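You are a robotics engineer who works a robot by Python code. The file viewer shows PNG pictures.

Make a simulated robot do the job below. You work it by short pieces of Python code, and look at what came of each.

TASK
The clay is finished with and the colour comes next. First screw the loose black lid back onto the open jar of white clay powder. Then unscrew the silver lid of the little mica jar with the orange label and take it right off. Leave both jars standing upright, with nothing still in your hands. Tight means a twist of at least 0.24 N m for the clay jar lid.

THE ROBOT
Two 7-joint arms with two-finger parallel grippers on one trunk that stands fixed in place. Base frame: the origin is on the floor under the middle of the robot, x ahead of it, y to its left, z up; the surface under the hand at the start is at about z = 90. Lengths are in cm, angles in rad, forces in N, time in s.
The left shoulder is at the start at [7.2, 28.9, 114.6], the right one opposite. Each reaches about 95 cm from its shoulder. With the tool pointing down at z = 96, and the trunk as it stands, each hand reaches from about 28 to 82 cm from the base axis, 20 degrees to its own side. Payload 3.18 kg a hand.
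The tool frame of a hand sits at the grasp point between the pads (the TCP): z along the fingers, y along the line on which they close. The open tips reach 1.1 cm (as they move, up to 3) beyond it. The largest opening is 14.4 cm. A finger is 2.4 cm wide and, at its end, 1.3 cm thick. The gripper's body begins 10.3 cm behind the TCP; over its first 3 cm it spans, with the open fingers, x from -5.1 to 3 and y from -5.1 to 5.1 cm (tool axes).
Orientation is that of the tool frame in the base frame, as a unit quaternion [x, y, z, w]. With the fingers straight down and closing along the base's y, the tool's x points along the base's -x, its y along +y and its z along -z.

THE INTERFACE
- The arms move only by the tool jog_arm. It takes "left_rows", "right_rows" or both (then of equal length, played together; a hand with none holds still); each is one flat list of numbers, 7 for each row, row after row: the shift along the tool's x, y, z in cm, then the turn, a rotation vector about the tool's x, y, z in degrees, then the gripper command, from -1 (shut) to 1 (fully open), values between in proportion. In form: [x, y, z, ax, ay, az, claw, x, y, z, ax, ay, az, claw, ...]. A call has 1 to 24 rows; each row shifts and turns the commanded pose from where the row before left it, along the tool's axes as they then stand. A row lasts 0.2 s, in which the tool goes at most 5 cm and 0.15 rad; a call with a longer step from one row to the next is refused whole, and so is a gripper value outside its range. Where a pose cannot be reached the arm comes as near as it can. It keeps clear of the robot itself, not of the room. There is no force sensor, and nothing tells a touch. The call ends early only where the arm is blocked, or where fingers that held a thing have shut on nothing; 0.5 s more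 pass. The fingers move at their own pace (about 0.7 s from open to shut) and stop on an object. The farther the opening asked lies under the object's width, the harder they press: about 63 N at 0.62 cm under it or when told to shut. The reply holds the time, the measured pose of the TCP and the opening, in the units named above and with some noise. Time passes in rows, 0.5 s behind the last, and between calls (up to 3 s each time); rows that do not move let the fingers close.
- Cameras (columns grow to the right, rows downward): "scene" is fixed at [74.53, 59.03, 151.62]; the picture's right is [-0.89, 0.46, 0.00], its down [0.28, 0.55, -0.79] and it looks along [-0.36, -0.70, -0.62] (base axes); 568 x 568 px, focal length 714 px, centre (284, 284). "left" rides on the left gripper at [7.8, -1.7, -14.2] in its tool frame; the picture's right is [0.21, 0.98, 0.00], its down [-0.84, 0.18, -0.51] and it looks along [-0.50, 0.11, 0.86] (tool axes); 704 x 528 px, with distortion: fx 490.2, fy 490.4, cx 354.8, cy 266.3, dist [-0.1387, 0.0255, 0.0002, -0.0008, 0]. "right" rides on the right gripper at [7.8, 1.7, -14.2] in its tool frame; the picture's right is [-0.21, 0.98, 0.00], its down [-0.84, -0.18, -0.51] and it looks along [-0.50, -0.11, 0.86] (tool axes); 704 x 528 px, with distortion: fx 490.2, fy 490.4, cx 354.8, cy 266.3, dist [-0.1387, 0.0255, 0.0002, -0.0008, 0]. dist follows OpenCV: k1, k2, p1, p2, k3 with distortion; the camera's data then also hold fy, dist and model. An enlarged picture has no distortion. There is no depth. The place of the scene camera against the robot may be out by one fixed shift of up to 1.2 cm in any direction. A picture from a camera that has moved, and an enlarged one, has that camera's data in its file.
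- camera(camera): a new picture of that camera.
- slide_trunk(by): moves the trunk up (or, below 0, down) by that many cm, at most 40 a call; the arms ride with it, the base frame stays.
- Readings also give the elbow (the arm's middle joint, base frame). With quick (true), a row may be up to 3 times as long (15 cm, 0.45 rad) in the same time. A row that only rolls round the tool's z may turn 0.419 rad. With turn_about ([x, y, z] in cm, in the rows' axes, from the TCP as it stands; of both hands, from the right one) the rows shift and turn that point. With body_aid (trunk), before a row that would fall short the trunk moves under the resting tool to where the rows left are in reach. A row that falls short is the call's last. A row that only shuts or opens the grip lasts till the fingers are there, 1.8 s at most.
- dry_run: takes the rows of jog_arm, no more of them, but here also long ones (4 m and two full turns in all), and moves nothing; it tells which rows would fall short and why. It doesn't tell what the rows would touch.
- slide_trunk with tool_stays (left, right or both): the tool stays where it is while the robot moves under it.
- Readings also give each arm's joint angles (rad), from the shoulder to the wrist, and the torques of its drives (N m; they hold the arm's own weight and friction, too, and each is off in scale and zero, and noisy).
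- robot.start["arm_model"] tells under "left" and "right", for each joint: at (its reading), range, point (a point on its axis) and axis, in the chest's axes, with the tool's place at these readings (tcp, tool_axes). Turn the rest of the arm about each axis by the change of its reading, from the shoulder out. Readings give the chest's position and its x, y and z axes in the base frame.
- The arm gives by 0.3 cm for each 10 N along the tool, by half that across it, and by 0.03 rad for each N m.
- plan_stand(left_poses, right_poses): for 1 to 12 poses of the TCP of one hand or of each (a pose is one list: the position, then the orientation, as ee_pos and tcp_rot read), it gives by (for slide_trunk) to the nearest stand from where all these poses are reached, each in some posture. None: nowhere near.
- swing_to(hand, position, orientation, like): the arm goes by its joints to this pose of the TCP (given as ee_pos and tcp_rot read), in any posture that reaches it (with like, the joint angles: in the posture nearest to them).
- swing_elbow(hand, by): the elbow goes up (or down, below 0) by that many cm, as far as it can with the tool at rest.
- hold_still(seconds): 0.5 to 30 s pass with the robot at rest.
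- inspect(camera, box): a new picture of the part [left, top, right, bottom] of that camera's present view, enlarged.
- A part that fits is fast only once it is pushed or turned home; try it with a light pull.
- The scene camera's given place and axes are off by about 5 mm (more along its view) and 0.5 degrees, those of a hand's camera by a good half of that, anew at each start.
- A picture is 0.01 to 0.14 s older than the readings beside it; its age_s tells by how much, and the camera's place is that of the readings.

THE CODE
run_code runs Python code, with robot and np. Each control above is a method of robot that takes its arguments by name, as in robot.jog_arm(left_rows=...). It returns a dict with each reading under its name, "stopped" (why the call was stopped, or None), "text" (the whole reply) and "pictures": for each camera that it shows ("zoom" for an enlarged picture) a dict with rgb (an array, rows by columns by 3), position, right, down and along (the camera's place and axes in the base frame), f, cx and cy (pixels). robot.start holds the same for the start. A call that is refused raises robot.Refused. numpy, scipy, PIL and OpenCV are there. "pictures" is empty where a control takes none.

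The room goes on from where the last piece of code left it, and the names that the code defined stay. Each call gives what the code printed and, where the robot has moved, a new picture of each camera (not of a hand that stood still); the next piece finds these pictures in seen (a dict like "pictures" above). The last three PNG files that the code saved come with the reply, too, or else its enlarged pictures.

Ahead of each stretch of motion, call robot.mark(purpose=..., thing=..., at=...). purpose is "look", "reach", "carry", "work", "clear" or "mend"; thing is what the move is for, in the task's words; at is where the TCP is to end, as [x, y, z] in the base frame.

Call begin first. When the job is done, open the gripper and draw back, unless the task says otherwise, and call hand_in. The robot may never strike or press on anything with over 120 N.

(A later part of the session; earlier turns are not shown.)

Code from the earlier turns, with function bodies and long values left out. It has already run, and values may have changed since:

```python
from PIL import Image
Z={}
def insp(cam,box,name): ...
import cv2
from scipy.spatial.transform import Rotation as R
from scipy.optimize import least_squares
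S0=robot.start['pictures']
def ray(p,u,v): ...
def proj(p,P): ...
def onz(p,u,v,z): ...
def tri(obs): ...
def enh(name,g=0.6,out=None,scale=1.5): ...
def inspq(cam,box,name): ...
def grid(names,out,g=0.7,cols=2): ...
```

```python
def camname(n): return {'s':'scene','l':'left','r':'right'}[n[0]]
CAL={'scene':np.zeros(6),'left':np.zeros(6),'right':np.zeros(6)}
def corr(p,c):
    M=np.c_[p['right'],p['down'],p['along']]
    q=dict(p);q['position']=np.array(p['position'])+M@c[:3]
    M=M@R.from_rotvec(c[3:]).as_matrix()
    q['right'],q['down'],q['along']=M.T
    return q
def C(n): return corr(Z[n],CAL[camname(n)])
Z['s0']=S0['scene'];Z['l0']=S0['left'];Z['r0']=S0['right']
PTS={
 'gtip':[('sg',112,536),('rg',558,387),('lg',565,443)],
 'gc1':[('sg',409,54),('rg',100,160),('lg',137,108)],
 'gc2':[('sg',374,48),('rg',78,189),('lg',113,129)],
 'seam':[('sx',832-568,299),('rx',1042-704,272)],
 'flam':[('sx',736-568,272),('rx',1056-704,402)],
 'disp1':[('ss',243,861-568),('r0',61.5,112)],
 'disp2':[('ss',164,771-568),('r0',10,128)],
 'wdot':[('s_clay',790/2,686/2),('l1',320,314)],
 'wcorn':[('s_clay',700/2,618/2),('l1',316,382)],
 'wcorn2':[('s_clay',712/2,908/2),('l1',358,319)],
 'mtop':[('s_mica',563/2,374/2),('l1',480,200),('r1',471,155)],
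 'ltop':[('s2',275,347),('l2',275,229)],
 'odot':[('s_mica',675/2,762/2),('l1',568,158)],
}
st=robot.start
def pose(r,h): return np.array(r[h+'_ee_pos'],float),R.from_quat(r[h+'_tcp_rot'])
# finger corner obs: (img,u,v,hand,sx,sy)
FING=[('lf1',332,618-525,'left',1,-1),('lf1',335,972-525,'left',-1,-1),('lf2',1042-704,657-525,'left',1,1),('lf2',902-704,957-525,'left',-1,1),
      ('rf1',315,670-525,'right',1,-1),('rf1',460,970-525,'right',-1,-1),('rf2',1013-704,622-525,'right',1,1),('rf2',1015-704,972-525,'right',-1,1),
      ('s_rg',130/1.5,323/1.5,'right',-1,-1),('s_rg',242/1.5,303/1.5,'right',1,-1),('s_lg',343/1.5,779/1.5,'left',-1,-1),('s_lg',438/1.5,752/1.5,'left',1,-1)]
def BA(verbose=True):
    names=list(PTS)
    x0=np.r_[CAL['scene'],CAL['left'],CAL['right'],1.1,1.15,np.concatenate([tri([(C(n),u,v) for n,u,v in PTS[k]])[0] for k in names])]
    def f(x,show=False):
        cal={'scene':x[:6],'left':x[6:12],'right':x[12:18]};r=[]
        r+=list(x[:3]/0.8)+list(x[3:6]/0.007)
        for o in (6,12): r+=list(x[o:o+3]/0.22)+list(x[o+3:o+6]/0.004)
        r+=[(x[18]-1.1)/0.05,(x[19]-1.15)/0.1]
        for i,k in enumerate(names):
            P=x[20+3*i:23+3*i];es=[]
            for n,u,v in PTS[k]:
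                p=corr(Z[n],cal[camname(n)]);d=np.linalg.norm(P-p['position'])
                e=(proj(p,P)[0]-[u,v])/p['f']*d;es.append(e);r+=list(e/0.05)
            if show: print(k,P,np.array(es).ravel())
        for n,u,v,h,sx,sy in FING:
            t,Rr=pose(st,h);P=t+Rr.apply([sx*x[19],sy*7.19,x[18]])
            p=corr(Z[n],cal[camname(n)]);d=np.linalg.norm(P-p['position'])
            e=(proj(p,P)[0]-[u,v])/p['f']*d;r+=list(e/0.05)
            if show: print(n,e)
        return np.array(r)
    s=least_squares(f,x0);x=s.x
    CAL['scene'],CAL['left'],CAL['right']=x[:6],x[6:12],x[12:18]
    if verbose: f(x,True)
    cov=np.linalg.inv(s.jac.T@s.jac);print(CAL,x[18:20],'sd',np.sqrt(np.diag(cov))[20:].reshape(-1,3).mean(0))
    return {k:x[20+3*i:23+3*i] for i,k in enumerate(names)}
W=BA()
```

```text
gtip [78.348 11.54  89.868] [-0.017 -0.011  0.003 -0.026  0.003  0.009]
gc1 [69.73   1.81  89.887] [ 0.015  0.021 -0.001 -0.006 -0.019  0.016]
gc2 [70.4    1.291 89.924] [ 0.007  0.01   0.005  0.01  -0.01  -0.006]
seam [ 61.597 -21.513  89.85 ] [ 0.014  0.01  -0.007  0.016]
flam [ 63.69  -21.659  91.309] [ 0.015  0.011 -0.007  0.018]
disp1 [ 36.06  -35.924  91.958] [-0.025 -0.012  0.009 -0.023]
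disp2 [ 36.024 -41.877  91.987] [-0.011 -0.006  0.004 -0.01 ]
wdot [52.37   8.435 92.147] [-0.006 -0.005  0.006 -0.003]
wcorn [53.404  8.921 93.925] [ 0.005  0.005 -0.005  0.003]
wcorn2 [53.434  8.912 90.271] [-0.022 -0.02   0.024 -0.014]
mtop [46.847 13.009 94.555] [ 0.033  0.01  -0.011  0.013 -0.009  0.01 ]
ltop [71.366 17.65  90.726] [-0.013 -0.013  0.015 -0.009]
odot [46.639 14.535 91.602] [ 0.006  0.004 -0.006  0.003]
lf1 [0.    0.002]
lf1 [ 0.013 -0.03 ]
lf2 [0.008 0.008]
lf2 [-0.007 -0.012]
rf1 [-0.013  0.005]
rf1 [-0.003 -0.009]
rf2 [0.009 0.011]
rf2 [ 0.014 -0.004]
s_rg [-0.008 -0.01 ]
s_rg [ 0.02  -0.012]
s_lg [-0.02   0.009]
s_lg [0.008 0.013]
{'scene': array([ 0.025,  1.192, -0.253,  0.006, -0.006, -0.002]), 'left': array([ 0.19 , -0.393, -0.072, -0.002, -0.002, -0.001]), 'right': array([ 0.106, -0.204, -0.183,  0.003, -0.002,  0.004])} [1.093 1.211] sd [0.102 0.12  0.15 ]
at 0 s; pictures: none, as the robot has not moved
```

```python
def circ(c,r,n=360):
    t=np.linspace(0,2*np.pi,n,endpoint=False);return np.c_[c[0]+r*np.cos(t),c[1]+r*np.sin(t),np.full(n,c[2])]
def rres(p,pts,c,r):
    return [np.linalg.norm(onz(p,u,v,c[2])[:2]-c[:2])-r for u,v in pts]
h2=lambda a,s=2:np.array(a)/s
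# clay rim
rim_s=h2([(540,118),(400,143),(300,212),(266,280),(300,420),(400,484),(520,503),(660,472),(770,390),(800,300),(760,200),(660,138)])
rim_l=[(213,487),(160,478),(120,452),(265,472),(288,438)]
s=least_squares(lambda x:rres(C('s_clay'),rim_s,x[:3],x[3])+rres(C('l1'),rim_l,x[:3],x[3])+rres(C('rf2'),[(975-704,945-525),(910-704,936-525)],x[:3],x[3]),[53,6.5,96,2.3]);print('clay rim',s.x,np.round(s.fun,2));cr=s.x
bot=h2([(555,952),(450,936),(340,885),(275,815),(700,918),(790,855),(838,790)])
s=least_squares(lambda x:rres(C('s_clay'),bot,np.r_[cr[:2],x[0]],x[1]),[90,2.5]);print('clay bot',s.x,np.round(s.fun,2))
# mica
mt=W['mtop']
for nm,pts in [('mica bot',h2([(560,931),(450,910),(370,850),(680,900),(740,838)])),('mica lid low',h2([(570,628),(460,611),(370,555),(335,490),(680,600),(760,545),(786,480)])),('mica lid top',h2([(560,217),(450,235),(375,290),(335,360),(680,243),(760,305),(790,375)]))]:
    s=least_squares(lambda x:rres(C('s_mica'),pts,np.r_[mt[:2],x[0]],x[1]),[90,1.6]);print(nm,s.x,np.round(s.fun,2))
def axd(p,u,v,c):
    o,d=ray(p,u,v);d2=d[:2]/np.linalg.norm(d[:2]);w=c[:2]-o[:2];return d2[0]*w[1]-d2[1]*w[0]
print('mica body',axd(C('s_mica'),348/2,650/2,mt),axd(C('s_mica'),763/2,650/2,mt),'lid',axd(C('s_mica'),329/2,430/2,mt),axd(C('s_mica'),792/2,430/2,mt))
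print('clay body',axd(C('s_clay'),248/2,600/2,cr),axd(C('s_clay'),843/2,600/2,cr))
# lid
lt_l=h2([(222,325),(250,395),(330,458),(430,482),(540,455),(595,390),(390,207),(290,229),(520,243)],1.5)
lt_s=[(300,202),(200,229),(135,292),(108,372),(390,226),(430,275),(210,488),(140,452)]
s=least_squares(lambda x:rres(C('l2'),lt_l,x[:3],x[3])+rres(C('s2'),lt_s,x[:3],x[3]),[71,17.6,91,2.5]);print('lid top',s.x,np.round(s.fun,2));lt=s.x
s=least_squares(lambda x:rres(C('l2'),h2([(410,152),(330,163),(280,192),(500,170),(570,215),(605,262)],1.5),np.r_[lt[:2],x[0]],x[1])+rres(C('s2'),[(240,532),(180,517),(140,482)],np.r_[lt[:2],x[0]],x[1]),[90,2.6]);print('lid bot',s.x,np.round(s.fun,2))
print('bowl horn near',tri([(C('sh'),995-568,757-568),(C('lh'),975-704,340)]))
for z in (98,100,102,104,106):
    print(z,onz(C('sh'),995-568,757-568,z),onz(C('sh'),712-568,908-568,z),onz(C('lh'),922-704,76,z),onz(C('lh'),965-704,335,z),onz(C('lh'),1040-704,372,z))
print('bowl rim')
bl=[(230,300),(300,258),(400,240),(500,255),(570,300)];bs=h2([(450,1028),(560,1036),(660,1068),(740,1128)])
s=least_squares(lambda x:rres(C('l3'),bl,x[:3],x[3])+rres(C('s0'),bs,x[:3],x[3]),[65,35,103,10]);print(s.x,np.round(s.fun,2))
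for a,b in [((226,303),(440,198)),((281,286),(427,115)),((328,265),(399,27))]:
    P=tri([(C('s0'),*a),(C('r0'),*b)])[0];print('cup',P,np.linalg.norm(onz(C('s0'),a[0]+24,a[1],P[2])-P))
print('pitcher',tri([(C('s0'),269,183),(C('r0'),217,100)]),tri([(C('s0'),165,190),(C('r0'),270,288)]))
print('table edge',onz(C('s0'),400,332,89.8),onz(C('s0'),560,502,89.8),onz(C('l0'),400,55,89.8),onz(C('l0'),250,452,89.8))
```

```text
clay rim [53.82   6.338 95.659  2.408] [ 0.    0.03 -0.   -0.06 -0.03  0.    0.02 -0.   -0.01 -0.03 -0.01 -0.01
 -0.08  0.01  0.06 -0.01  0.07  0.02  0.02]
clay bot [90.335  2.702] [ 0.03 -0.04 -0.05 -0.01  0.03  0.01  0.04]
mica bot [90.056  1.625] [-0.01  0.01  0.02 -0.01 -0.01]
mica lid low [86.39  5.93] [-0.97 -0.78 -0.02  0.78 -0.49  0.34  1.14]
mica lid top [94.509  1.74 ] [ 0.    0.03 -0.01  0.04 -0.01 -0.03 -0.03]
mica body -1.6251767863915028 1.6163471380869545 lid -1.8123240603035846 1.735180540297943
clay body -2.6609132287611565 2.6812161105083483
lid top [71.34  17.65  90.832  2.727] [ 0.02 -0.05 -0.04  0.01  0.01  0.   -0.01  0.01 -0.02  0.01  0.04 -0.01
  0.01  0.01 -0.01  0.01  0.01]
lid bot [89.774  2.806] [-0.    0.01 -0.03  0.   -0.02 -0.01  0.02  0.03 -0.01]
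bowl horn near (array([ 67.28,  25.43, 102.27]), [0.04, 0.04])
98 [66.624 22.348 98.   ] [71.242 22.926 98.   ] [65.409 23.76  98.   ] [72.519 25.703 98.   ] [73.321 27.389 98.   ]
100 [ 66.938  23.768 100.   ] [ 71.382  24.324 100.   ] [ 63.28   23.661 100.   ] [ 70.     25.497 100.   ] [ 70.759  27.09  100.   ]
102 [ 67.253  25.189 102.   ] [ 71.522  25.723 102.   ] [ 61.152  23.561 102.   ] [ 67.482  25.291 102.   ] [ 68.197  26.792 102.   ]
104 [ 67.568  26.609 104.   ] [ 71.662  27.121 104.   ] [ 59.024  23.462 104.   ] [ 64.964  25.085 104.   ] [ 65.634  26.494 104.   ]
106 [ 67.882  28.03  106.   ] [ 71.801  28.52  106.   ] [ 56.895  23.362 106.   ] [ 62.445  24.879 106.   ] [ 63.072  26.195 106.   ]
bowl rim
[ 67.867  40.068 103.216  11.507] [-0.22  0.06  0.1   0.07 -0.06  0.21 -0.1  -0.01 -0.06]
cup [50.88 -3.53 95.36] 2.8958729109162205
cup [43.34 -3.57 95.3 ] 2.9895732024514765
cup [36.04 -4.6  95.49] 3.1691366436145545
pitcher (array([ 37.66, -18.4 , 101.03]), [0.1, 0.1]) (array([ 52.28, -18.61, 103.54]), [0.31, 0.31])
table edge [30.947  5.551 89.8  ] [31.094 34.    89.8  ] [30.939 26.784 89.8  ] [85.38  19.292 89.8  ]
at 0 s; pictures: none, as the robot has not moved
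```

```python
print('mica lid low', least_squares(lambda x:rres(C('s_mica'),h2([(570,628),(460,611),(680,600)]),np.r_[mt[:2],x[0]],1.77),[93.4]).x)
AM=robot.start['arm_model']; cur=dict(robot.start)
def fk(h,q,r=None,dz=0):
    r=r or cur;m=AM[h];T=np.eye(4);pts=[]
    for i in range(7):
        p=np.array(m['point'][i]);a=np.array(m['axis'][i]);a=a/np.linalg.norm(a)
        pts.append(T[:3,:3]@p+T[:3,3])
        Ri=R.from_rotvec(a*(q[i]-m['at'][i])).as_matrix();Ti=np.eye(4);Ti[:3,:3]=Ri;Ti[:3,3]=p-Ri@p;T=T@Ti
    A=np.array(r['chest axes']).T;c=np.array(r['chest position'])+[0,0,dz]
    return c+A@(T[:3,:3]@m['tcp']+T[:3,3]),R.from_matrix(A@T[:3,:3]@np.array(m['tool_axes']).T),np.array([c+A@p for p in pts])
for h in('left','right'):
    a=fk(h,cur[h+'_joint angles']);print(a[0],a[1].as_quat(),a[2][3],a[2][5])
def side(al,ps):
    al,ps=np.radians([al,ps]);z=np.array([np.cos(al)*np.cos(ps),np.cos(al)*np.sin(ps),-np.sin(al)]);x=np.array([np.sin(al)*np.cos(ps),np.sin(al)*np.sin(ps),np.cos(al)])
    return R.from_matrix(np.c_[x,np.cross(z,x),z])
def top(yaw): return R.from_euler('z',yaw,degrees=True)*R.from_quat([0,1,0,0])
def rows_from(p0,R0,poses):
    out=[]
    for p,Rr,g in poses:
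        out+=list(R0.inv().apply(np.array(p)-p0))+list((R0.inv()*Rr).as_rotvec(degrees=True))+[g];p0,R0=np.array(p,float),Rr
    return [float(v) for v in out]
pR,RR=pose(cur,'right');pL,RL=pose(cur,'left')
for nm,ps in [('clay',[[52,6,92.6]+list(side(21,10).as_quat())]),('mica25',[[44.8,12,92.3]+list(side(20,25).as_quat())]),('mica10',[[44.6,12.6,92.3]+list(side(20,10).as_quat())])]:
    print(nm,robot.plan_stand(right_poses=[[float(v) for v in p] for p in ps])['text'])
way=[([43,-4,115],side(75,100),0),([45,4,103],side(40,30),0),([46,5,96],side(21,10),0),([52,6,92.6],side(21,10),0)]
r=robot.dry_run(right_rows=rows_from(pR,RR,way));print(r)
r=robot.dry_run(right_rows=rows_from(pR,RR,way+[([46,5,96],side(21,10),0),([44,11,99],side(20,25),0),([44.8,12,92.3],side(20,25),0)]));print(r['text'])
r=robot.dry_run(left_rows=rows_from(pL,RL,[([71.3,17.6,106],top(90),0),([71.3,17.6,92.8],top(90),0),([71,16,102],top(90),0),([62,10,102],top(200),0),([53.8,6.3,98],top(290),0),([53.8,6.3,98],top(150),0),([53.8,6.3,98],top(0),0)]));print(r['text'])
```

```text
mica lid low [93.671]
[ 34.737  23.404 120.373] [ 0.  1.  0. -0.] [ 28.469  53.397 131.365] [ 34.751  23.396 145.471]
[ 40.884  -9.235 121.698] [ 0.001  1.    -0.     0.   ] [ 33.47  -40.686 137.085] [ 40.879  -9.228 146.796]
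clay by: 0.0
mica25 by: 0.0
mica10 by: 0.0
{'stopped': None, 'text': "right hand would fall short: row 3, 4 (row 3: the arm would meet the robot's body; short by 3.7 cm and 0.244 rad; another posture of the arm reaches the last pose; with body_aid the robot looks for a place from which the rows are in reach)", 'right hand would fall short': "row 3, 4 (row 3: the arm would meet the robot's body; short by 3.7 cm and 0.244 rad; another posture of the arm reaches the last pose; with body_aid the robot looks for a place from which the rows are in reach)", 'pictures': {}}
right hand would fall short: row 3, 4, 5, 6, 7 (row 3: the arm would meet the robot's body; short by 3.7 cm and 0.244 rad; another posture of the arm reaches the last pose; with body_aid the robot looks for a place from which the rows are in reach)
every row is in reach
at 0 s; pictures: scene
```

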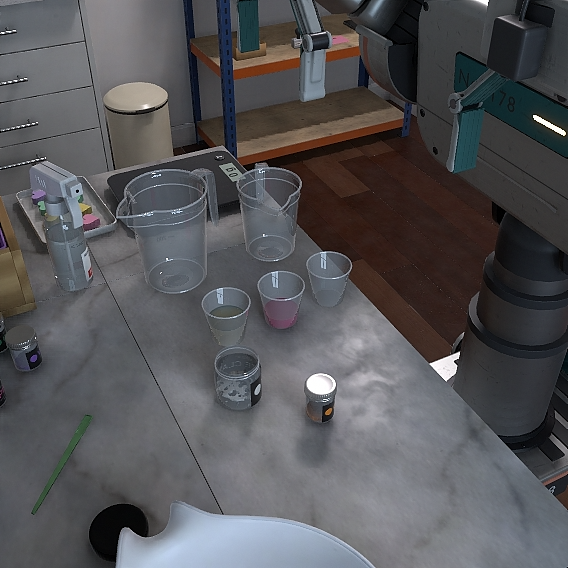

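```python
def ik(h,p,Rr,q0,r=None,dz=0,w=0.02,fix=None):
    lo,hi=np.array(AM[h]['range']).T;q0=np.clip(q0,lo+1e-3,hi-1e-3)
    def f(q):
        a=fk(h,q,r,dz);e=np.r_[a[0]-p,(a[1]*Rr.inv()).as_rotvec()*30,(q-q0)*w]
        if fix: e=np.r_[e,(q[fix[0]]-fix[1])*30]
        return e
    s=least_squares(f,q0,bounds=(lo,hi));return s.x,np.linalg.norm(s.fun[:6])
rng=np.random.default_rng(0)
def enum(h,p,Rr,dz=0,n=30):
    lo,hi=np.array(AM[h]['range']).T;out=[]
    for i in range(n):
        q,e=ik(h,np.array(p),Rr,rng.uniform(lo,hi),dz=dz)
        if e<0.05: out.append((q,fk(h,q,dz=dz)[2]))
    for q,P in sorted(out,key=lambda a:a[1][3,2]): print(q.round(2),'elbow',P[3].round(0),'wrist',P[5].round(0))
print('clay');enum('right',[52,6,92.6],side(21,10))
print('mica');enum('right',[44.8,12,92.3],side(20,25))
```

```text
clay
[ 0.28 -0.17 -0.96  2.12 -0.22 -1.66 -2.07] elbow [ 15. -20.  80.] wrist [ 29.   2. 102.]
[-0.01 -0.4  -0.81  2.12 -0.45 -1.31 -2.5 ] elbow [  6. -13.  82.] wrist [ 29.   2. 102.]
[-0.01 -0.4  -0.81  2.12  1.95  1.31 -0.09] elbow [  6. -13.  82.] wrist [ 29.   2. 102.]
[ 0.62  0.01 -1.19  2.12  1.94  2.    0.24] elbow [ 26. -26.  83.] wrist [ 29.   2. 102.]
[ 1.34  0.1  -1.73  2.12  2.26  2.35  0.79] elbow [ 42. -29. 102.] wrist [ 29.   2. 102.]
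[ 1.73 -0.02 -2.01  2.12  2.67  2.23  1.31] elbow [ 44. -25. 115.] wrist [ 29.   2. 102.]
mica
[ 0.09 -0.2  -1.04  2.2   2.07  1.44 -0.05] elbow [  8. -19.  79.] wrist [ 23.   2. 101.]
[-0.03 -0.27 -0.98  2.2   2.1   1.33 -0.13] elbow [  4. -17.  80.] wrist [ 23.   2. 101.]
[-0.22 -0.4  -0.91  2.2   2.17  1.15 -0.29] elbow [ -1. -12.  83.] wrist [ 23.   2. 101.]
[ 0.72  0.04 -1.4   2.2   0.2  -1.95 -1.52] elbow [ 29. -27.  85.] wrist [ 23.   2. 101.]
[ 0.74  0.05 -1.42  2.2   0.22 -1.97 -1.49] elbow [ 29. -27.  85.] wrist [ 23.   2. 101.]
[ 0.85  0.06 -1.49  2.2   2.09  2.03  0.43] elbow [ 32. -28.  88.] wrist [ 23.   2. 101.]
[ 1.04  0.06 -1.62  2.2   0.48 -2.13 -1.09] elbow [ 37. -28.  93.] wrist [ 23.   2. 101.]
[ 1.28  0.03 -1.77  2.2   2.26  2.2   0.79] elbow [ 41. -27. 100.] wrist [ 23.   2. 101.]
[ 1.55 -0.05 -1.94  2.2   2.45  2.21  1.09] elbow [ 43. -24. 109.] wrist [ 23.   2. 101.]
[ 1.9  -0.22 -2.13  2.2   2.78  2.07  1.59] elbow [ 42. -18. 121.] wrist [ 23.   2. 101.]
[ 1.99 -0.27 -2.16  2.2   2.86  2.01  1.72] elbow [ 40. -16. 123.] wrist [ 23.   2. 101.]
[ 2.17 -0.4  -2.23  2.2   1.09 -1.87  0.05] elbow [ 37. -12. 128.] wrist [ 23.   2. 101.]
[ 2.17 -0.4  -2.23  2.2   1.09 -1.87  0.05] elbow [ 37. -12. 128.] wrist [ 23.   2. 101.]
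at 0 s; pictures: none, as the robot has not moved
```

```python
def ontool(p,u,v,h,ax,val,r=None):
    t,Rr=pose(r or cur,h);o,d=ray(p,u,v);o=Rr.inv().apply(o-t);d=Rr.inv().apply(d);return (o+d*(val-o[ax])/d[ax]).round(2)
p=C('s_lg')
for nm,(u,v),ax,val in [('knuckle c',(335,463),0,-1.5),('knuckle outer',(312,455),0,-1.5),('kn bottom',(345,510),0,-1.4),('pad top',(378,503),1,-7.19),('box fl',(488,297),0,-5.1),('box fr',(612,366),0,-5.1),('box tl',(524,82),0,-5.1),('box tr',(648,132),0,-5.1),('box back',(714,342),2,-10.3),('body corner',(460,240),1,-5.1)]:
    print(nm,ontool(p,u/1.5,v/1.5,'left',ax,val))
print('kn hand cam',ontool(C('l0'),668,366,'left',0,1.5),ontool(C('r0'),31,367,'right',0,1.5))
inspq('right',[0,330,160,450],'rk');inspq('left',[560,320,704,430],'lk');inspq('right',[350,0,500,240],'rc');inspq('left',[0,0,130,260],'lc');grid(['rk','lk','rc','lc'],'g1')
inspq('scene',[195,235,360,355],'scup');enh('scup',0.7,scale=2)
for al in(20,25):
  for ps in(0,15,30):
    o=[]
    for up in (0,3,6,10):
        Rr=side(al,ps);P=np.array([46.85,13,91.5+up])-Rr.apply([0,0,2.2])
        o.append(robot.plan_stand(right_poses=[[float(v) for v in np.r_[P,Rr.as_quat()]]])['text'])
    print(al,ps,o)
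```

```text
knuckle c [-1.5  -8.49 -5.16]
knuckle outer [-1.5  -9.18 -5.06]
kn bottom [-1.4  -8.12 -4.34]
pad top [-1.44 -7.19 -4.86]
box fl [ -5.1   -1.33 -11.47]
box fr [ -5.1    1.59 -11.39]
box tl [ -5.1   -1.38 -14.82]
box tr [ -5.1    1.36 -14.86]
box back [ -0.92  -0.41 -10.3 ]
body corner [ -2.43  -5.1  -10.72]
kn hand cam [ 1.5   8.31 -5.14] [ 1.5  -8.28 -5.13]
g1 cell 704 525
20 0 ['by: 10.0', 'by: 10.0', 'by: 10.0', 'by: None']
20 15 ['by: 0.0', 'by: 0.0', 'by: 0.0', 'by: 10.0']
20 30 ['by: 0.0', 'by: 0.0', 'by: 0.0', 'by: 0.0']
25 0 ['by: None', 'by: 10.0', 'by: 10.0', 'by: None']
25 15 ['by: 0.0', 'by: 0.0', 'by: 0.0', 'by: 10.0']
25 30 ['by: 0.0', 'by: 0.0', 'by: 0.0', 'by: 0.0']
at 0 s; pictures: scene, g1.png, scup.png
```

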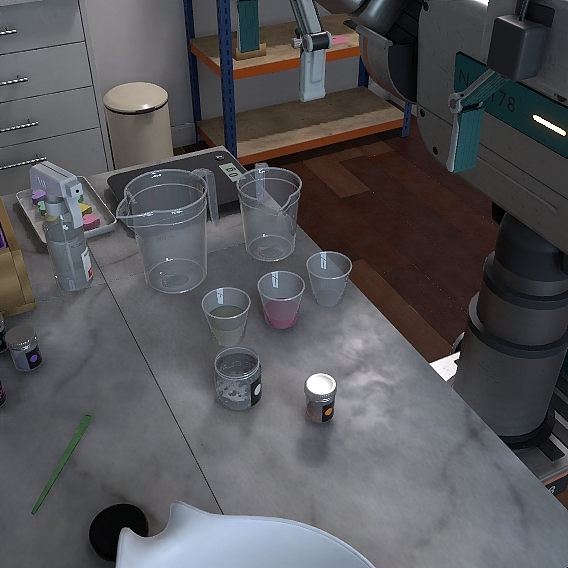

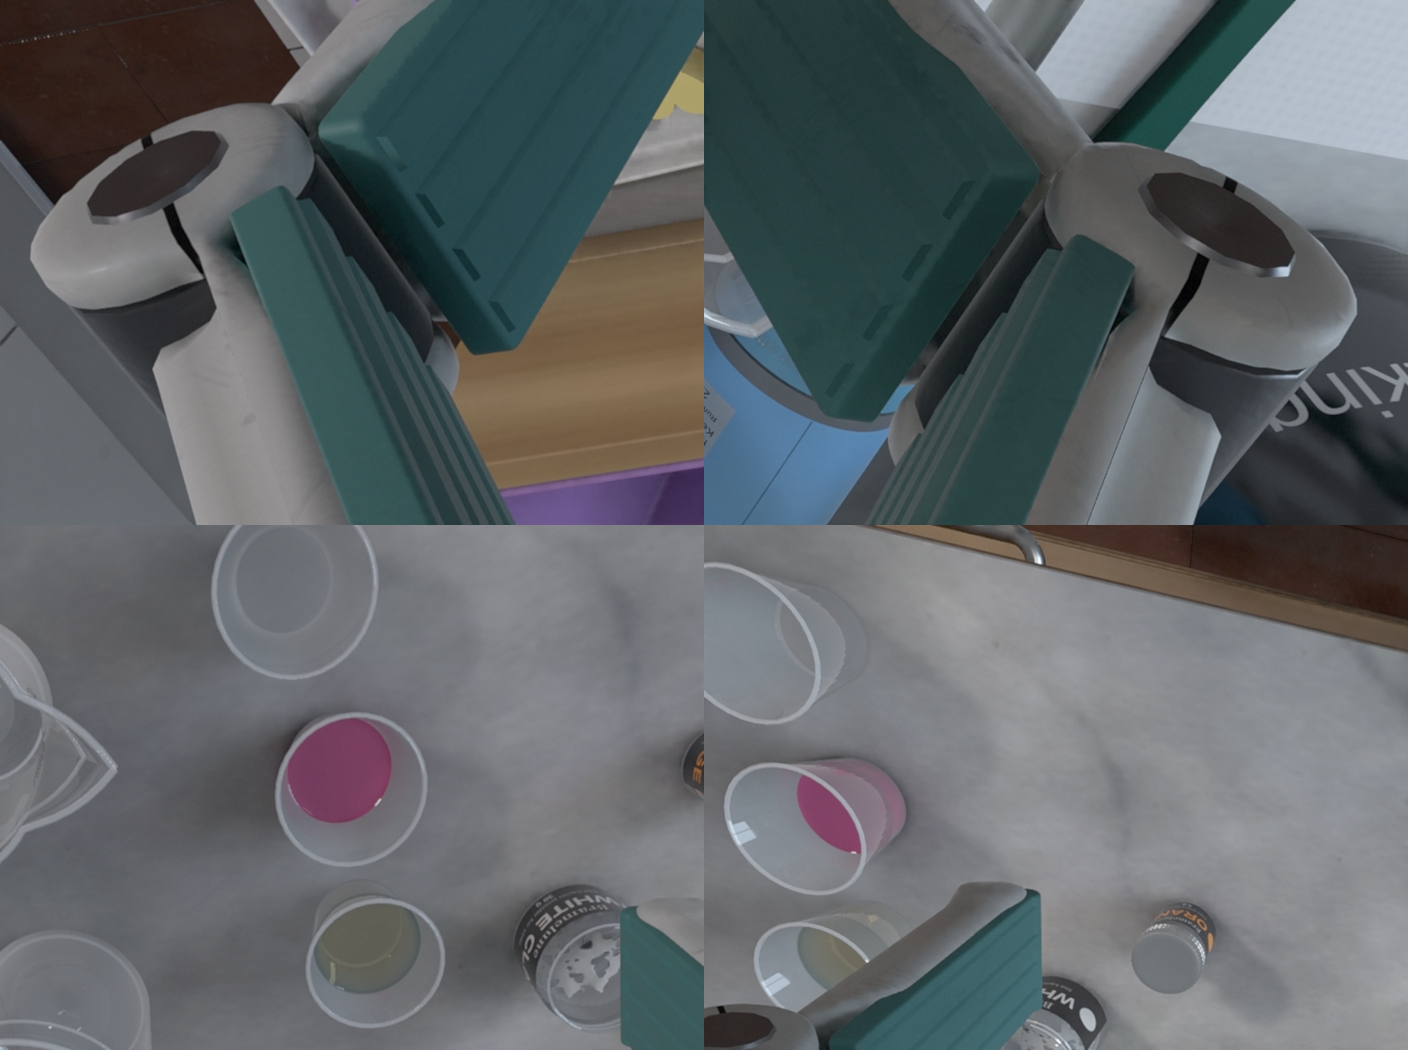

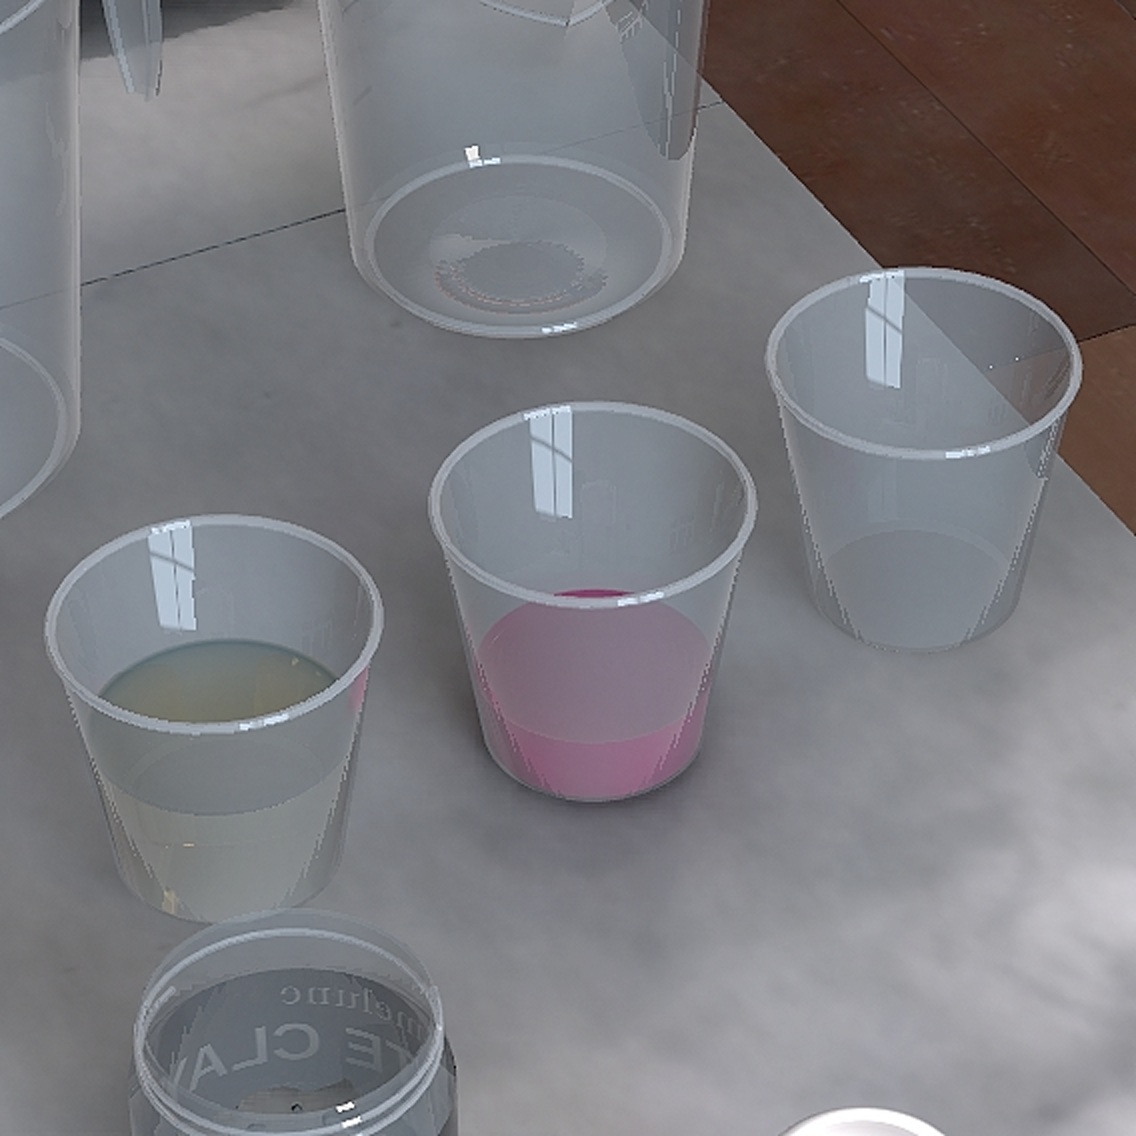

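```python
cups=[]
for rs,ss,ls in [([(376,897),(306,962),(376,1027),(445,960)],[(215,514),(45,625),(220,733),(384,618)],[(755,960),(810,920)]),([(355,712),(276,790),(348,866),(428,785)],[(592,402),(428,503),(595,607),(757,505)],[(725,806),(775,762),(820,894),(867,850)]),([(212,592),(290,679),(378,582)],[(920,267),(765,360),(930,459),(1082,367)],[(770,724),(821,672)])]:
    rs=np.array(rs)-[0,525];ls=np.array(ls)-[704,525]
    s=least_squares(lambda x:rres(C('rc'),rs,x[:3],x[3])+rres(C('scup'),h2(ss),x[:3],x[3])+rres(C('lc'),ls,x[:3],x[3]),np.r_[onz(C('rc'),*rs.mean(0),95.4),3]);print(s.x,np.abs(s.fun).max());cups.append(s.x)
for nm,P,Rr in [('clay',[52.2,6.1,92.5],side(27,8)),('mica',[45,12,92.3],side(20,28))]:
  for dz in (-8,0,8):
    print(nm,dz)
    for q in ([1.5,0,-1.9,2.1,0.6,-2.2,-0.8],):
        for j1 in (1.4,1.7,2.0,2.3,2.6):
            q,e=ik('right',np.array(P),Rr,np.array(q),dz=dz,fix=(0,j1))
            if e<0.05: print('  ',q.round(2),fk('right',q,dz=dz)[2][3].round(0))
    q,e=ik('right',np.array(P),Rr,np.array([2.3,-.3,-2,2.1,-2.8,2,1.5]),dz=dz);print('  A',q.round(2),round(e,2),fk('right',q,dz=dz)[2][3].round(0))
```

```text
[50.868 -3.524 95.411  3.024] 0.12156185363429373
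[43.39  -3.509 95.452  2.999] 0.06878998396932356
[35.866 -4.521 95.489  3.017] 0.060259475438592336
clay -8
   [ 1.4   0.05 -1.46  2.14  1.29 -2.59 -0.57] [ 42. -28.  97.]
   [ 1.7   0.05 -1.67  2.14  1.37 -2.36 -0.43] [ 44. -28. 107.]
   [ 2.   -0.01 -1.87  2.14  1.39 -2.05 -0.34] [ 42. -26. 117.]
   [ 2.3  -0.13 -2.06  2.14  1.38 -1.71 -0.27] [ 37. -21. 126.]
   [ 2.6  -0.32 -2.21  2.14  1.34 -1.33 -0.18] [ 29. -15. 132.]
  A [ 2.24 -0.1  -2.02  2.14 -2.86  1.78  1.75] 0.0 [ 38. -22. 125.]
clay 0
   [ 1.4   0.07 -1.69  2.09  1.07 -2.37 -0.55] [ 42. -28. 104.]
   [ 1.7   0.   -1.91  2.09  1.2  -2.2  -0.34] [ 44. -26. 114.]
   [ 2.   -0.14 -2.11  2.09  1.26 -1.92 -0.18] [ 42. -21. 124.]
   [ 2.3  -0.35 -2.28  2.09  1.27 -1.58 -0.05] [ 35. -14. 132.]
  A [ 2.24 -0.31 -2.25  2.09 -2.86  1.65  2.08] 0.0 [ 37. -16. 131.]
clay 8
   [ 1.4   0.05 -1.91  1.99  0.9  -2.19 -0.47] [ 42. -28. 112.]
   [ 1.7  -0.1  -2.15  1.99  1.08 -2.05 -0.21] [ 43. -22. 122.]
   [ 2.   -0.35 -2.36  1.99  1.17 -1.76  0.01] [ 40. -14. 131.]
  A [ 2.12 -0.4  -2.38  1.98 -2.86  1.58  2.17] 1.91 [ 38. -13. 135.]
mica -8
   [ 1.4   0.04 -1.6   2.29  0.89 -2.24 -0.86] [ 42. -27.  97.]
   [ 1.7   0.01 -1.77  2.29  1.01 -2.14 -0.59] [ 44. -26. 107.]
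   [ 2.   -0.08 -1.93  2.29  1.07 -1.97 -0.37] [ 42. -23. 117.]
   [ 2.3  -0.22 -2.07  2.29  1.08 -1.74 -0.17] [ 36. -18. 126.]
   [ 2.6  -0.39 -2.16  2.29  1.04 -1.48  0.03] [ 28. -12. 132.]
  A [ 2.66 -0.4  -2.14  2.27 -2.86  1.39  2.34] 1.19 [ 27. -12. 133.]
mica 0
   [ 1.4   0.05 -1.84  2.22  0.69 -2.1  -0.75] [ 42. -28. 104.]
   [ 1.7  -0.07 -2.03  2.22  0.86 -2.07 -0.42] [ 43. -24. 114.]
   [ 2.   -0.25 -2.19  2.22  0.96 -1.94 -0.13] [ 41. -17. 124.]
  A [ 2.43 -0.4  -2.17  2.19 -2.86  1.45  2.18] 5.07 [ 32. -12. 136.]
mica 8
   [ 1.4  -0.01 -2.07  2.09  0.55 -2.01 -0.59] [ 42. -26. 111.]
   [ 1.7  -0.21 -2.28  2.09  0.78 -2.01 -0.2 ] [ 42. -19. 121.]
  A [ 2.22 -0.4  -2.24  2.08 -2.86  1.43  2.08] 8.77 [ 36. -12. 138.]
at 0 s; pictures: none, as the robot has not moved
```

```python
q0=np.array(cur['right_joint angles'])
def swingdev(h,q0,q1,show=False):
    a=fk(h,q0)[0];b=fk(h,q1)[0];m=0
    for t in np.linspace(0,1,11):
        P,Rr,J=fk(h,q0+(q1-q0)*t);u=np.clip((P-a)@(b-a)/((b-a)@(b-a)),0,1);d=np.linalg.norm(P-a-u*(b-a));m=max(m,d)
        if show: print(round(t,1),P.round(0),Rr.apply([0,0,1]).round(2),'el',J[3].round(0),'wr',J[5].round(0),round(d,1))
    return m
for P,al,ps in [([52,6,103],30,8),([52,6,106],35,15),([50,8,105],30,30)]:
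    for j1 in (1.5,1.8,2.0):
        q1,e=ik('right',np.array(P),side(al,ps),np.array([1.8,0,-1.9,2.1,1.2,-2.1,-0.3]),fix=(0,j1))
        print(P,al,ps,q1.round(2),round(e,2),round(swingdev('right',q0,q1),1))
q1,e=ik('right',np.array([52,6,103]),side(30,8),np.array([1.8,0,-1.9,2.1,1.2,-2.1,-0.3]),fix=(0,1.8));swingdev('right',q0,q1,True)
q=np.array(cur['left_joint angles'])
for P,y in [([55,20,110],45),([71.3,17.6,100],90),([71.3,17.6,93],90),([62,12,102],190),([53.8,6.3,98],290),([53.8,6.3,98],150),([53.8,6.3,98],0),([46.8,13,97],0)]:
    q,e=ik('left',np.array(P),top(y),q);print(P,y,q.round(2),round(e,2),fk('left',q)[2][3].round(0))
```

```text
[52, 6, 103] 30 8 [ 1.5   0.05 -1.42  2.13  1.48 -2.61 -0.51] 0.0 32.6
[52, 6, 103] 30 8 [ 1.8   0.06 -1.63  2.13  1.49 -2.29 -0.46] 0.0 31.9
[52, 6, 103] 30 8 [ 2.    0.04 -1.77  2.13  1.48 -2.06 -0.44] 0.0 31.4
[52, 6, 106] 35 15 [ 1.5   0.09 -1.26  2.14  1.52 -2.48 -0.78] 0.0 33.4
[52, 6, 106] 35 15 [ 1.8   0.15 -1.49  2.14  1.51 -2.13 -0.75] 0.0 32.0
[52, 6, 106] 35 15 [ 2.    0.15 -1.65  2.14  1.49 -1.9  -0.73] 0.0 31.1
[50, 8, 105] 30 30 [ 1.5   0.2  -1.34  2.26  1.19 -2.03 -1.15] 0.0 29.6
[50, 8, 105] 30 30 [ 1.8   0.24 -1.57  2.26  1.19 -1.79 -1.  ] 0.0 28.0
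[50, 8, 105] 30 30 [ 2.    0.22 -1.73  2.26  1.17 -1.62 -0.91] 0.0 26.9
0.0 [ 41.  -9. 122.] [ 0. -0. -1.] el [ 33. -41. 137.] wr [ 41.  -9. 147.] 0.0
0.1 [ 39.  -1. 119.] [-0.09  0.25 -0.97] el [ 35. -39. 136.] wr [ 41.  -7. 143.] 6.6
0.2 [ 35.   8. 119.] [-0.24  0.52 -0.82] el [ 37. -38. 134.] wr [ 41.  -5. 140.] 15.4
0.3 [ 32.  15. 122.] [-0.34  0.75 -0.56] el [ 38. -37. 133.] wr [ 41.  -4. 136.] 23.7
0.4 [ 33.  21. 126.] [-0.31  0.92 -0.26] el [ 39. -36. 131.] wr [ 40.  -2. 132.] 29.6
0.5 [ 37.  24. 128.] [-0.1   0.99 -0.03] el [ 40. -34. 129.] wr [ 39.  -1. 129.] 31.9
0.6 [ 43.  25. 127.] [0.21 0.98 0.03] el [ 41. -33. 127.] wr [ 38.   0. 126.] 30.1
0.7 [ 49.  23. 121.] [ 0.51  0.86 -0.07] el [ 42. -32. 125.] wr [ 37.   1. 123.] 24.5
0.8 [ 53.  18. 113.] [ 0.72  0.64 -0.27] el [ 43. -31. 123.] wr [ 35.   2. 120.] 16.0
0.9 [ 53.  12. 107.] [ 0.82  0.37 -0.44] el [ 43. -29. 121.] wr [ 33.   3. 118.] 7.1
1.0 [ 52.   6. 103.] [ 0.86  0.12 -0.5 ] el [ 43. -28. 119.] wr [ 30.   3. 116.] 0.0
[55, 20, 110] 45 [ 2.01  0.6  -1.46  1.62 -2.14  2.33 -2.14] 0.0 [ 37.  47. 125.]
[71.3, 17.6, 100] 90 [ 1.8   0.25 -1.48  0.89 -2.31  2.17 -1.68] 0.0 [ 43.  35. 119.]
[71.3, 17.6, 93] 90 [ 1.68  0.28 -1.45  0.95 -2.33  2.06 -1.6 ] 0.0 [ 43.  36. 115.]
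[62, 12, 102] 190 [ 1.61  0.28 -1.1   1.34 -2.86  2.66  0.07] 0.0 [ 43.  36. 114.]
[53.8, 6.3, 98] 290 [ 1.49  0.25 -1.1   1.64 -2.86  2.67  2.1 ] 0.0 [ 43.  35. 109.]
[53.8, 6.3, 98] 150 [ 1.69  0.32 -1.35  1.64 -2.35  2.25 -0.01] 0.0 [ 43.  37. 116.]
[53.8, 6.3, 98] 0 [ 1.87  0.33 -1.58  1.64 -2.03  1.97 -2.48] 0.0 [ 42.  38. 121.]
[46.8, 13, 97] 0 [ 1.85  0.57 -1.55  1.99 -2.04  1.97 -2.36] 0.0 [ 39.  46. 120.]
at 0 s; pictures: none, as the robot has not moved
```

```python
from scipy.spatial.transform import Slerp
from scipy.interpolate import PchipInterpolator
q1,e=ik('right',np.array([52,6,103]),side(30,12),np.array([1.8,0,-1.9,2.1,1.2,-2.1,-0.3]),fix=(0,2.0))
for P,al,ps in [([46,-2,115],45,85),([46,0,114],30,85),([48,0,113],25,75),([48,2,112],20,75),([47,0,115],15,80),([48,2,112],30,65)]:
    q=q0.copy();sl=Slerp([0,1],R.concatenate([RR,side(al,ps)]))
    for t in np.linspace(0,1,12)[1:]: q,e=ik('right',pR+(np.array(P)-pR)*t,sl(t),q)
    J=fk('right',q)[2]
    print(P,al,ps,q.round(2),'el',J[3].round(0),'wr',J[5].round(0),'dev',round(swingdev('right',q,q1),1),robot.dry_run(right_rows=rows_from(pR,RR,[(P,side(al,ps),0)]))['text'])
    print('    on:',robot.dry_run(right_rows=rows_from(pR,RR,[(P,side(al,ps),0),([52,6,103],side(30,10),0),([52.2,6.1,92.5],side(27,8),0),([52,6,98],side(25,15),0),([45,12,98],side(20,30),0),([45,12,92.3],side(18,30),0)]))['text'])
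```

```text
[46, -2, 115] 45 85 [ 1.75  0.67 -1.11  2.03 -1.65  1.43 -0.46] el [ 37. -49. 118.] wr [ 44. -20. 133.] dev 26.4 every row is in reach
    on: right hand would fall short: row 3, 4, 5, 6 (row 3: the arm would meet the robot's body; short by 7.1 cm and 0.035 rad; another posture of the arm reaches the last pose; with body_aid the robot looks for a place from which the rows are in reach)
[46, 0, 114] 30 85 [ 1.56  0.74 -1.06  2.13 -1.62  1.1  -0.39] el [ 36. -51. 113.] wr [ 44. -22. 127.] dev 22.9 every row is in reach
    on: right hand would fall short: row 3, 4, 5, 6 (row 3: the arm would meet the robot's body; short by 7.7 cm and 0.035 rad; another posture of the arm reaches the last pose; with body_aid the robot looks for a place from which the rows are in reach)
[48, 0, 113] 25 75 [ 1.46  0.76 -1.03  2.22 -1.88  0.99 -0.1 ] el [ 35. -52. 110.] wr [ 42. -22. 124.] dev 23.9 every row is in reach
    on: right hand would fall short: row 3, 4, 5, 6 (row 3: the arm would meet the robot's body; short by 7.7 cm and 0.035 rad; another posture of the arm reaches the last pose; with body_aid the robot looks for a place from which the rows are in reach)
[48, 2, 112] 20 75 [ 1.35  0.72 -1.01  2.24 -1.99  0.91 -0.05] el [ 35. -51. 107.] wr [ 42. -21. 121.] dev 23.5 every row is in reach
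    on: every row is in reach
[47, 0, 115] 15 80 [ 1.4   0.82 -1.03  2.23 -1.66  0.75 -0.24] el [ 33. -54. 109.] wr [ 43. -24. 121.] dev 19.7 every row is in reach
    on: right hand would fall short: row 2 (row 2: the arm would meet the robot's body; short by 1.2 cm and 0.105 rad; another posture of the arm reaches the last pose; with body_aid the robot looks for a place from which the rows are in reach)
[48, 2, 112] 30 65 [ 1.5   0.64 -1.05  2.28 -2.24  1.23  0.2 ] el [ 38. -49. 111.] wr [ 39. -18. 125.] dev 27.5 every row is in reach
    on: right hand would fall short: row 3, 4, 5, 6 (row 3: the arm would meet the robot's body; short by 8.2 cm and 0.035 rad; another posture of the arm reaches the last pose; with body_aid the robot looks for a place from which the rows are in reach)
at 0 s; pictures: scene
```

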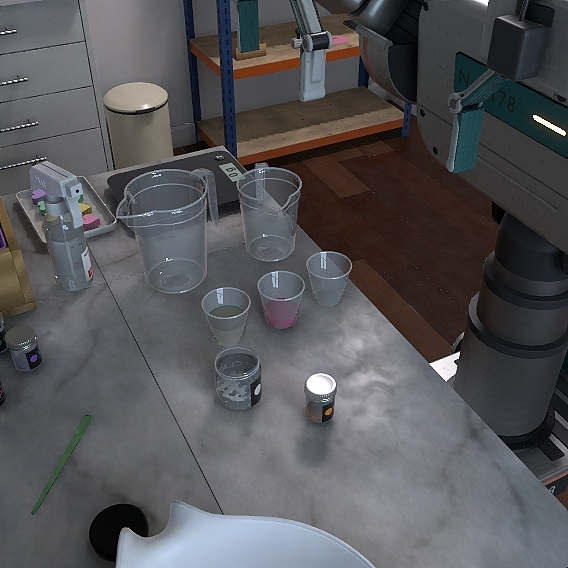

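```python
res=[]
for P in ([52,4,113],[52,8,113],[50,6,116],[52,8,118],[50,2,116]):
  for al in (15,25):
    for ps in (35,45,55):
      for j1 in (1.8,2.0):
        q1,e=ik('right',np.array(P),side(al,ps),np.array([1.9,0.5,-1.6,2.2,1.0,-1.0,-1.5]),fix=(0,j1))
        if e<0.05: res.append((round(swingdev('right',q0,q1),1),P,al,ps,q1.round(2),fk('right',q1)[2][3].round(0)))
for r_ in sorted(res,key=lambda a:a[0])[:25]: print(r_)
```

```text
(np.float64(18.2), [52, 4, 113], 15, 55, array([ 2.  ,  0.68, -1.75,  2.32,  0.64, -0.74, -1.49]), array([ 36., -49., 124.]))
(np.float64(18.6), [52, 8, 113], 15, 55, array([ 2.  ,  0.55, -1.74,  2.26,  0.63, -0.81, -1.41]), array([ 38., -45., 124.]))
(np.float64(19.6), [50, 2, 116], 15, 55, array([ 2.  ,  0.76, -1.63,  2.38,  0.83, -0.78, -1.61]), array([ 34., -52., 124.]))
(np.float64(20.0), [50, 6, 116], 15, 55, array([ 2.  ,  0.62, -1.63,  2.33,  0.8 , -0.86, -1.51]), array([ 37., -48., 124.]))
(np.float64(20.1), [52, 4, 113], 15, 55, array([ 1.8 ,  0.69, -1.54,  2.32,  0.79, -0.84, -1.69]), array([ 37., -50., 118.]))
(np.float64(20.5), [52, 8, 113], 15, 55, array([ 1.8 ,  0.56, -1.54,  2.26,  0.77, -0.91, -1.62]), array([ 39., -46., 119.]))
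(np.float64(20.8), [52, 8, 118], 15, 55, array([ 2.  ,  0.56, -1.59,  2.23,  0.89, -0.84, -1.59]), array([ 38., -46., 125.]))
(np.float64(21.0), [52, 4, 113], 15, 45, array([ 2.  ,  0.59, -1.72,  2.37,  0.72, -1.1 , -1.25]), array([ 38., -46., 124.]))
(np.float64(21.4), [52, 8, 113], 15, 45, array([ 2.  ,  0.46, -1.71,  2.3 ,  0.73, -1.17, -1.2 ]), array([ 40., -42., 125.]))
(np.float64(21.5), [50, 2, 116], 15, 55, array([ 1.8 ,  0.75, -1.42,  2.38,  0.96, -0.9 , -1.76]), array([ 36., -51., 119.]))
(np.float64(21.9), [50, 6, 116], 15, 55, array([ 1.8 ,  0.61, -1.43,  2.33,  0.92, -0.98, -1.68]), array([ 38., -47., 119.]))
(np.float64(22.3), [50, 2, 116], 15, 45, array([ 2.  ,  0.66, -1.6 ,  2.44,  0.87, -1.15, -1.34]), array([ 36., -49., 124.]))
(np.float64(22.4), [52, 4, 113], 25, 55, array([ 2.  ,  0.65, -1.62,  2.25,  1.14, -0.84, -1.82]), array([ 37., -48., 124.]))
(np.float64(22.5), [52, 4, 113], 15, 45, array([ 1.8 ,  0.59, -1.52,  2.37,  0.8 , -1.2 , -1.42]), array([ 39., -47., 119.]))
(np.float64(22.5), [50, 6, 116], 15, 45, array([ 2.  ,  0.52, -1.6 ,  2.37,  0.87, -1.22, -1.27]), array([ 39., -44., 125.]))
(np.float64(22.7), [52, 8, 113], 25, 55, array([ 2.  ,  0.52, -1.62,  2.19,  1.1 , -0.88, -1.73]), array([ 39., -44., 125.]))
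(np.float64(22.7), [52, 8, 118], 15, 55, array([ 1.8 ,  0.55, -1.38,  2.23,  0.99, -0.98, -1.75]), array([ 40., -45., 119.]))
(np.float64(22.8), [52, 8, 113], 15, 45, array([ 1.8 ,  0.46, -1.52,  2.3 ,  0.8 , -1.27, -1.37]), array([ 41., -42., 119.]))
(np.float64(23.0), [52, 8, 118], 15, 45, array([ 2.  ,  0.47, -1.55,  2.27,  0.93, -1.19, -1.34]), array([ 39., -43., 125.]))
(np.float64(23.8), [50, 2, 116], 15, 45, array([ 1.8 ,  0.65, -1.4 ,  2.44,  0.95, -1.26, -1.47]), array([ 38., -48., 119.]))
(np.float64(23.8), [50, 2, 116], 25, 55, array([ 2.  ,  0.71, -1.51,  2.3 ,  1.3 , -0.91, -1.88]), array([ 35., -50., 124.]))
(np.float64(24.0), [50, 6, 116], 15, 45, array([ 1.8 ,  0.51, -1.41,  2.37,  0.94, -1.34, -1.41]), array([ 40., -44., 119.]))
(np.float64(24.0), [50, 6, 116], 25, 55, array([ 2.  ,  0.58, -1.51,  2.25,  1.25, -0.96, -1.78]), array([ 38., -46., 125.]))
(np.float64(24.1), [52, 4, 113], 15, 35, array([ 2.  ,  0.46, -1.69,  2.39,  0.86, -1.47, -1.03]), array([ 40., -42., 125.]))
(np.float64(24.1), [52, 4, 113], 25, 55, array([ 1.8 ,  0.64, -1.41,  2.25,  1.22, -1.  , -1.92]), array([ 38., -48., 119.]))
at 0 s; pictures: none, as the robot has not moved
```

```python
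for P,al,ps,j1 in [([52,5,113],15,58,2.1),([52,5,112],14,56,2.15),([52,5,112],12,55,2.1),([52,5,112],15,50,2.2)]:
    q1,e=ik('right',np.array(P),side(al,ps),np.array([2,0.6,-1.7,2.2,0.6,-0.8,-1.5]),fix=(0,j1))
    print(P,al,ps,q1.round(2),round(e,2),round(swingdev('right',q0,q1),1),fk('right',q1)[2][3].round(0))
q1,e=ik('right',np.array([52,5,112]),side(14,56),np.array([2,0.6,-1.7,2.2,0.6,-0.8,-1.5]),fix=(0,2.15));swingdev('right',q0,q1,True);qsw=q1
```

```text
[52, 5, 113] 15 58 [ 2.1   0.65 -1.86  2.28  0.52 -0.61 -1.4 ] 0.0 16.4 [ 36. -48. 126.]
[52, 5, 112] 14 56 [ 2.15  0.61 -1.95  2.31  0.37 -0.68 -1.18] 0.0 15.5 [ 36. -47. 128.]
[52, 5, 112] 12 55 [ 2.1   0.62 -1.92  2.32  0.34 -0.74 -1.16] 0.0 15.6 [ 36. -48. 127.]
[52, 5, 112] 15 50 [ 2.2   0.55 -1.96  2.34  0.48 -0.87 -1.08] 0.0 17.6 [ 36. -45. 130.]
0.0 [ 41.  -9. 122.] [ 0. -0. -1.] el [ 33. -41. 137.] wr [ 41.  -9. 147.] 0.0
0.1 [ 40.  -6. 119.] [-0.04  0.13 -0.99] el [ 34. -41. 136.] wr [ 42.  -9. 144.] 2.7
0.2 [ 39.  -2. 117.] [-0.11  0.29 -0.95] el [ 34. -42. 135.] wr [ 42. -10. 141.] 6.0
0.3 [ 37.   2. 116.] [-0.19  0.46 -0.86] el [ 35. -43. 134.] wr [ 42. -10. 138.] 9.6
0.4 [ 36.   5. 116.] [-0.25  0.63 -0.74] el [ 35. -43. 134.] wr [ 42. -10. 135.] 12.7
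0.5 [ 36.   8. 117.] [-0.25  0.77 -0.58] el [ 35. -44. 133.] wr [ 42. -11. 132.] 14.9
0.6 [ 37.  11. 118.] [-0.19  0.89 -0.42] el [ 35. -45. 132.] wr [ 42. -12. 129.] 15.5
0.7 [ 40.  12. 119.] [-0.06  0.96 -0.28] el [ 36. -45. 131.] wr [ 41. -12. 126.] 14.4
0.8 [ 44.  11. 118.] [ 0.13  0.97 -0.2 ] el [ 36. -46. 130.] wr [ 41. -13. 123.] 11.4
0.9 [ 48.   9. 116.] [ 0.34  0.92 -0.19] el [ 36. -47. 129.] wr [ 40. -14. 121.] 6.5
1.0 [ 52.   5. 112.] [ 0.54  0.8  -0.24] el [ 36. -47. 128.] wr [ 38. -15. 118.] 0.0
at 0 s; pictures: none, as the robot has not moved
```

```python
CMD={'left':[pL.copy(),top(0),14.4],'right':[pR.copy(),top(0),14.4]}
G=lambda w: float(np.clip(w/7.2-1,-1,1))
def path(h,way,n=None,vmax=3.5,wmax=0.135,ease=True):
    """way: list of (pos,rot,width); returns smooth list of (pos,rot,g)"""
    P=np.array([CMD[h][0]]+[w[0] for w in way],float);Rs=R.concatenate([CMD[h][1]]+[w[1] for w in way]);Wd=[CMD[h][2]]+[w[2] for w in way]
    d=[max(np.linalg.norm(P[i+1]-P[i])/(way[i][3] if len(way[i])>3 else vmax),(Rs[i].inv()*Rs[i+1]).magnitude()/wmax,0.3) for i in range(len(way))]
    s=np.r_[0,np.cumsum(d)]
    if n is None: n=int(np.ceil(s[-1]))+(2 if ease else 0)
    v=np.ones(n)
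    if ease and n>=4: v[0]=v[-1]=0.3;v[1]=v[-2]=0.7
    t=np.minimum(np.cumsum(v)/v.sum()*s[-1],s[-1])
    pi=PchipInterpolator(s,P);sl=Slerp(s,Rs)
    return [(pi(x),sl(x),G(np.interp(x,s,Wd))) for x in t]
def show(r,hands=('left','right')):
    for h in hands:
        p,Rr=pose(r,h)
        print(h,p,'err',(p-CMD[h][0]).round(2),'rot err',(Rr*CMD[h][1].inv()).as_rotvec().round(4),'w',r[h+'_grip_width'],'q',np.round(r[h+'_joint angles'],2),'el',np.round(r[h+'_elbow']),'tq',r[h+'_joint torques'])
    print('t',r['time'],'stopped',r['stopped'],'chest',r['chest position'])
def go(left=None,right=None,dry=False,quiet=False,**kw):
    global cur
    D={h:v for h,v in (('left',left),('right',right)) if v}
    n=max(len(v) for v in D.values())
    for h in D: D[h]=D[h]+[D[h][-1]]*(n-len(D[h]))
    if dry:
        k=int(np.ceil(n/24));idx=list(range(n-1,-1,-k))[::-1]
        t=robot.dry_run(**{h+'_rows':rows_from(CMD[h][0],CMD[h][1],[D[h][i] for i in idx]) for h in D})['text'];print(n,'rows:',t);return t.startswith('every')
    for a in range(0,n,24):
        r=robot.jog_arm(**{h+'_rows':rows_from(CMD[h][0],CMD[h][1],D[h][a:a+24]) for h in D},**kw)
        for h in D:
            p,Rr,g=D[h][a:a+24][-1];CMD[h]=[np.array(p,float),Rr,(g+1)*7.2]
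        cur=r;LOG.append(r)
        if r['stopped'] or 'short' in r['text']: print(r['text']);break
    if not quiet: show(r,list(D))
    return r
LOG=[]
LID=np.array([71.34,17.65])
pl=path('left',[([60,18.5,113],top(72),9.5),([*LID,103],top(90),8.2),([*LID,97.5],top(90),8.0,2.5)])
if go(left=pl,dry=True):
    robot.mark(purpose='reach',thing='black lid',at=[*LID,92.9])
    r=go(left=pl);print(r['text'])
```

```text
18 rows: every row is in reach
left [71.69 17.59 97.6 ] err [ 0.35 -0.06  0.1 ] rot err [-0.    -0.     0.001] w 8.18 q [ 1.78  0.25 -1.51  0.89 -2.27  2.1  -1.65] el [ 43.  35. 118.] tq [30.06, 0.3, 6.98, 0.75, 0.24, -0.14, 0.19]
t 4.0 stopped None chest [5.22, 0.01, 114.84]
time: 4.0
left_ee_pos: [71.69, 17.59, 97.6]
left_tcp_rot: [0.708, -0.707, 0.0, 0.0]
left_grip_width: 8.18
left_joint angles: [1.775, 0.253, -1.51, 0.888, -2.267, 2.098, -1.648]
left_joint torques: [30.06, 0.3, 6.98, 0.75, 0.24, -0.14, 0.19]
left_elbow: [42.92, 34.67, 118.08]
right_ee_pos: [40.83, -9.21, 121.77]
right_tcp_rot: [0.0, 1.0, 0.0, 0.001]
right_grip_width: 14.42
right_joint angles: [2.375, 0.415, -1.492, 1.717, -1.686, 2.265, -2.546]
right_joint torques: [19.03, -0.08, 7.52, -6.03, 0.04, 0.09, 0.0]
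right_elbow: [33.35, -40.55, 137.07]
left joints allow a turn about the tool's z of: [1.396, -4.887]
trunk travel left (down, up): [-22.8, 14.1]
chest position: [5.22, 0.01, 114.84]
chest axes: [[0.9945, 0.0, -0.105], [0.0, 1.0, -0.0001], [0.105, 0.0001, 0.9945]]
at 4 s; pictures: scene, left
```

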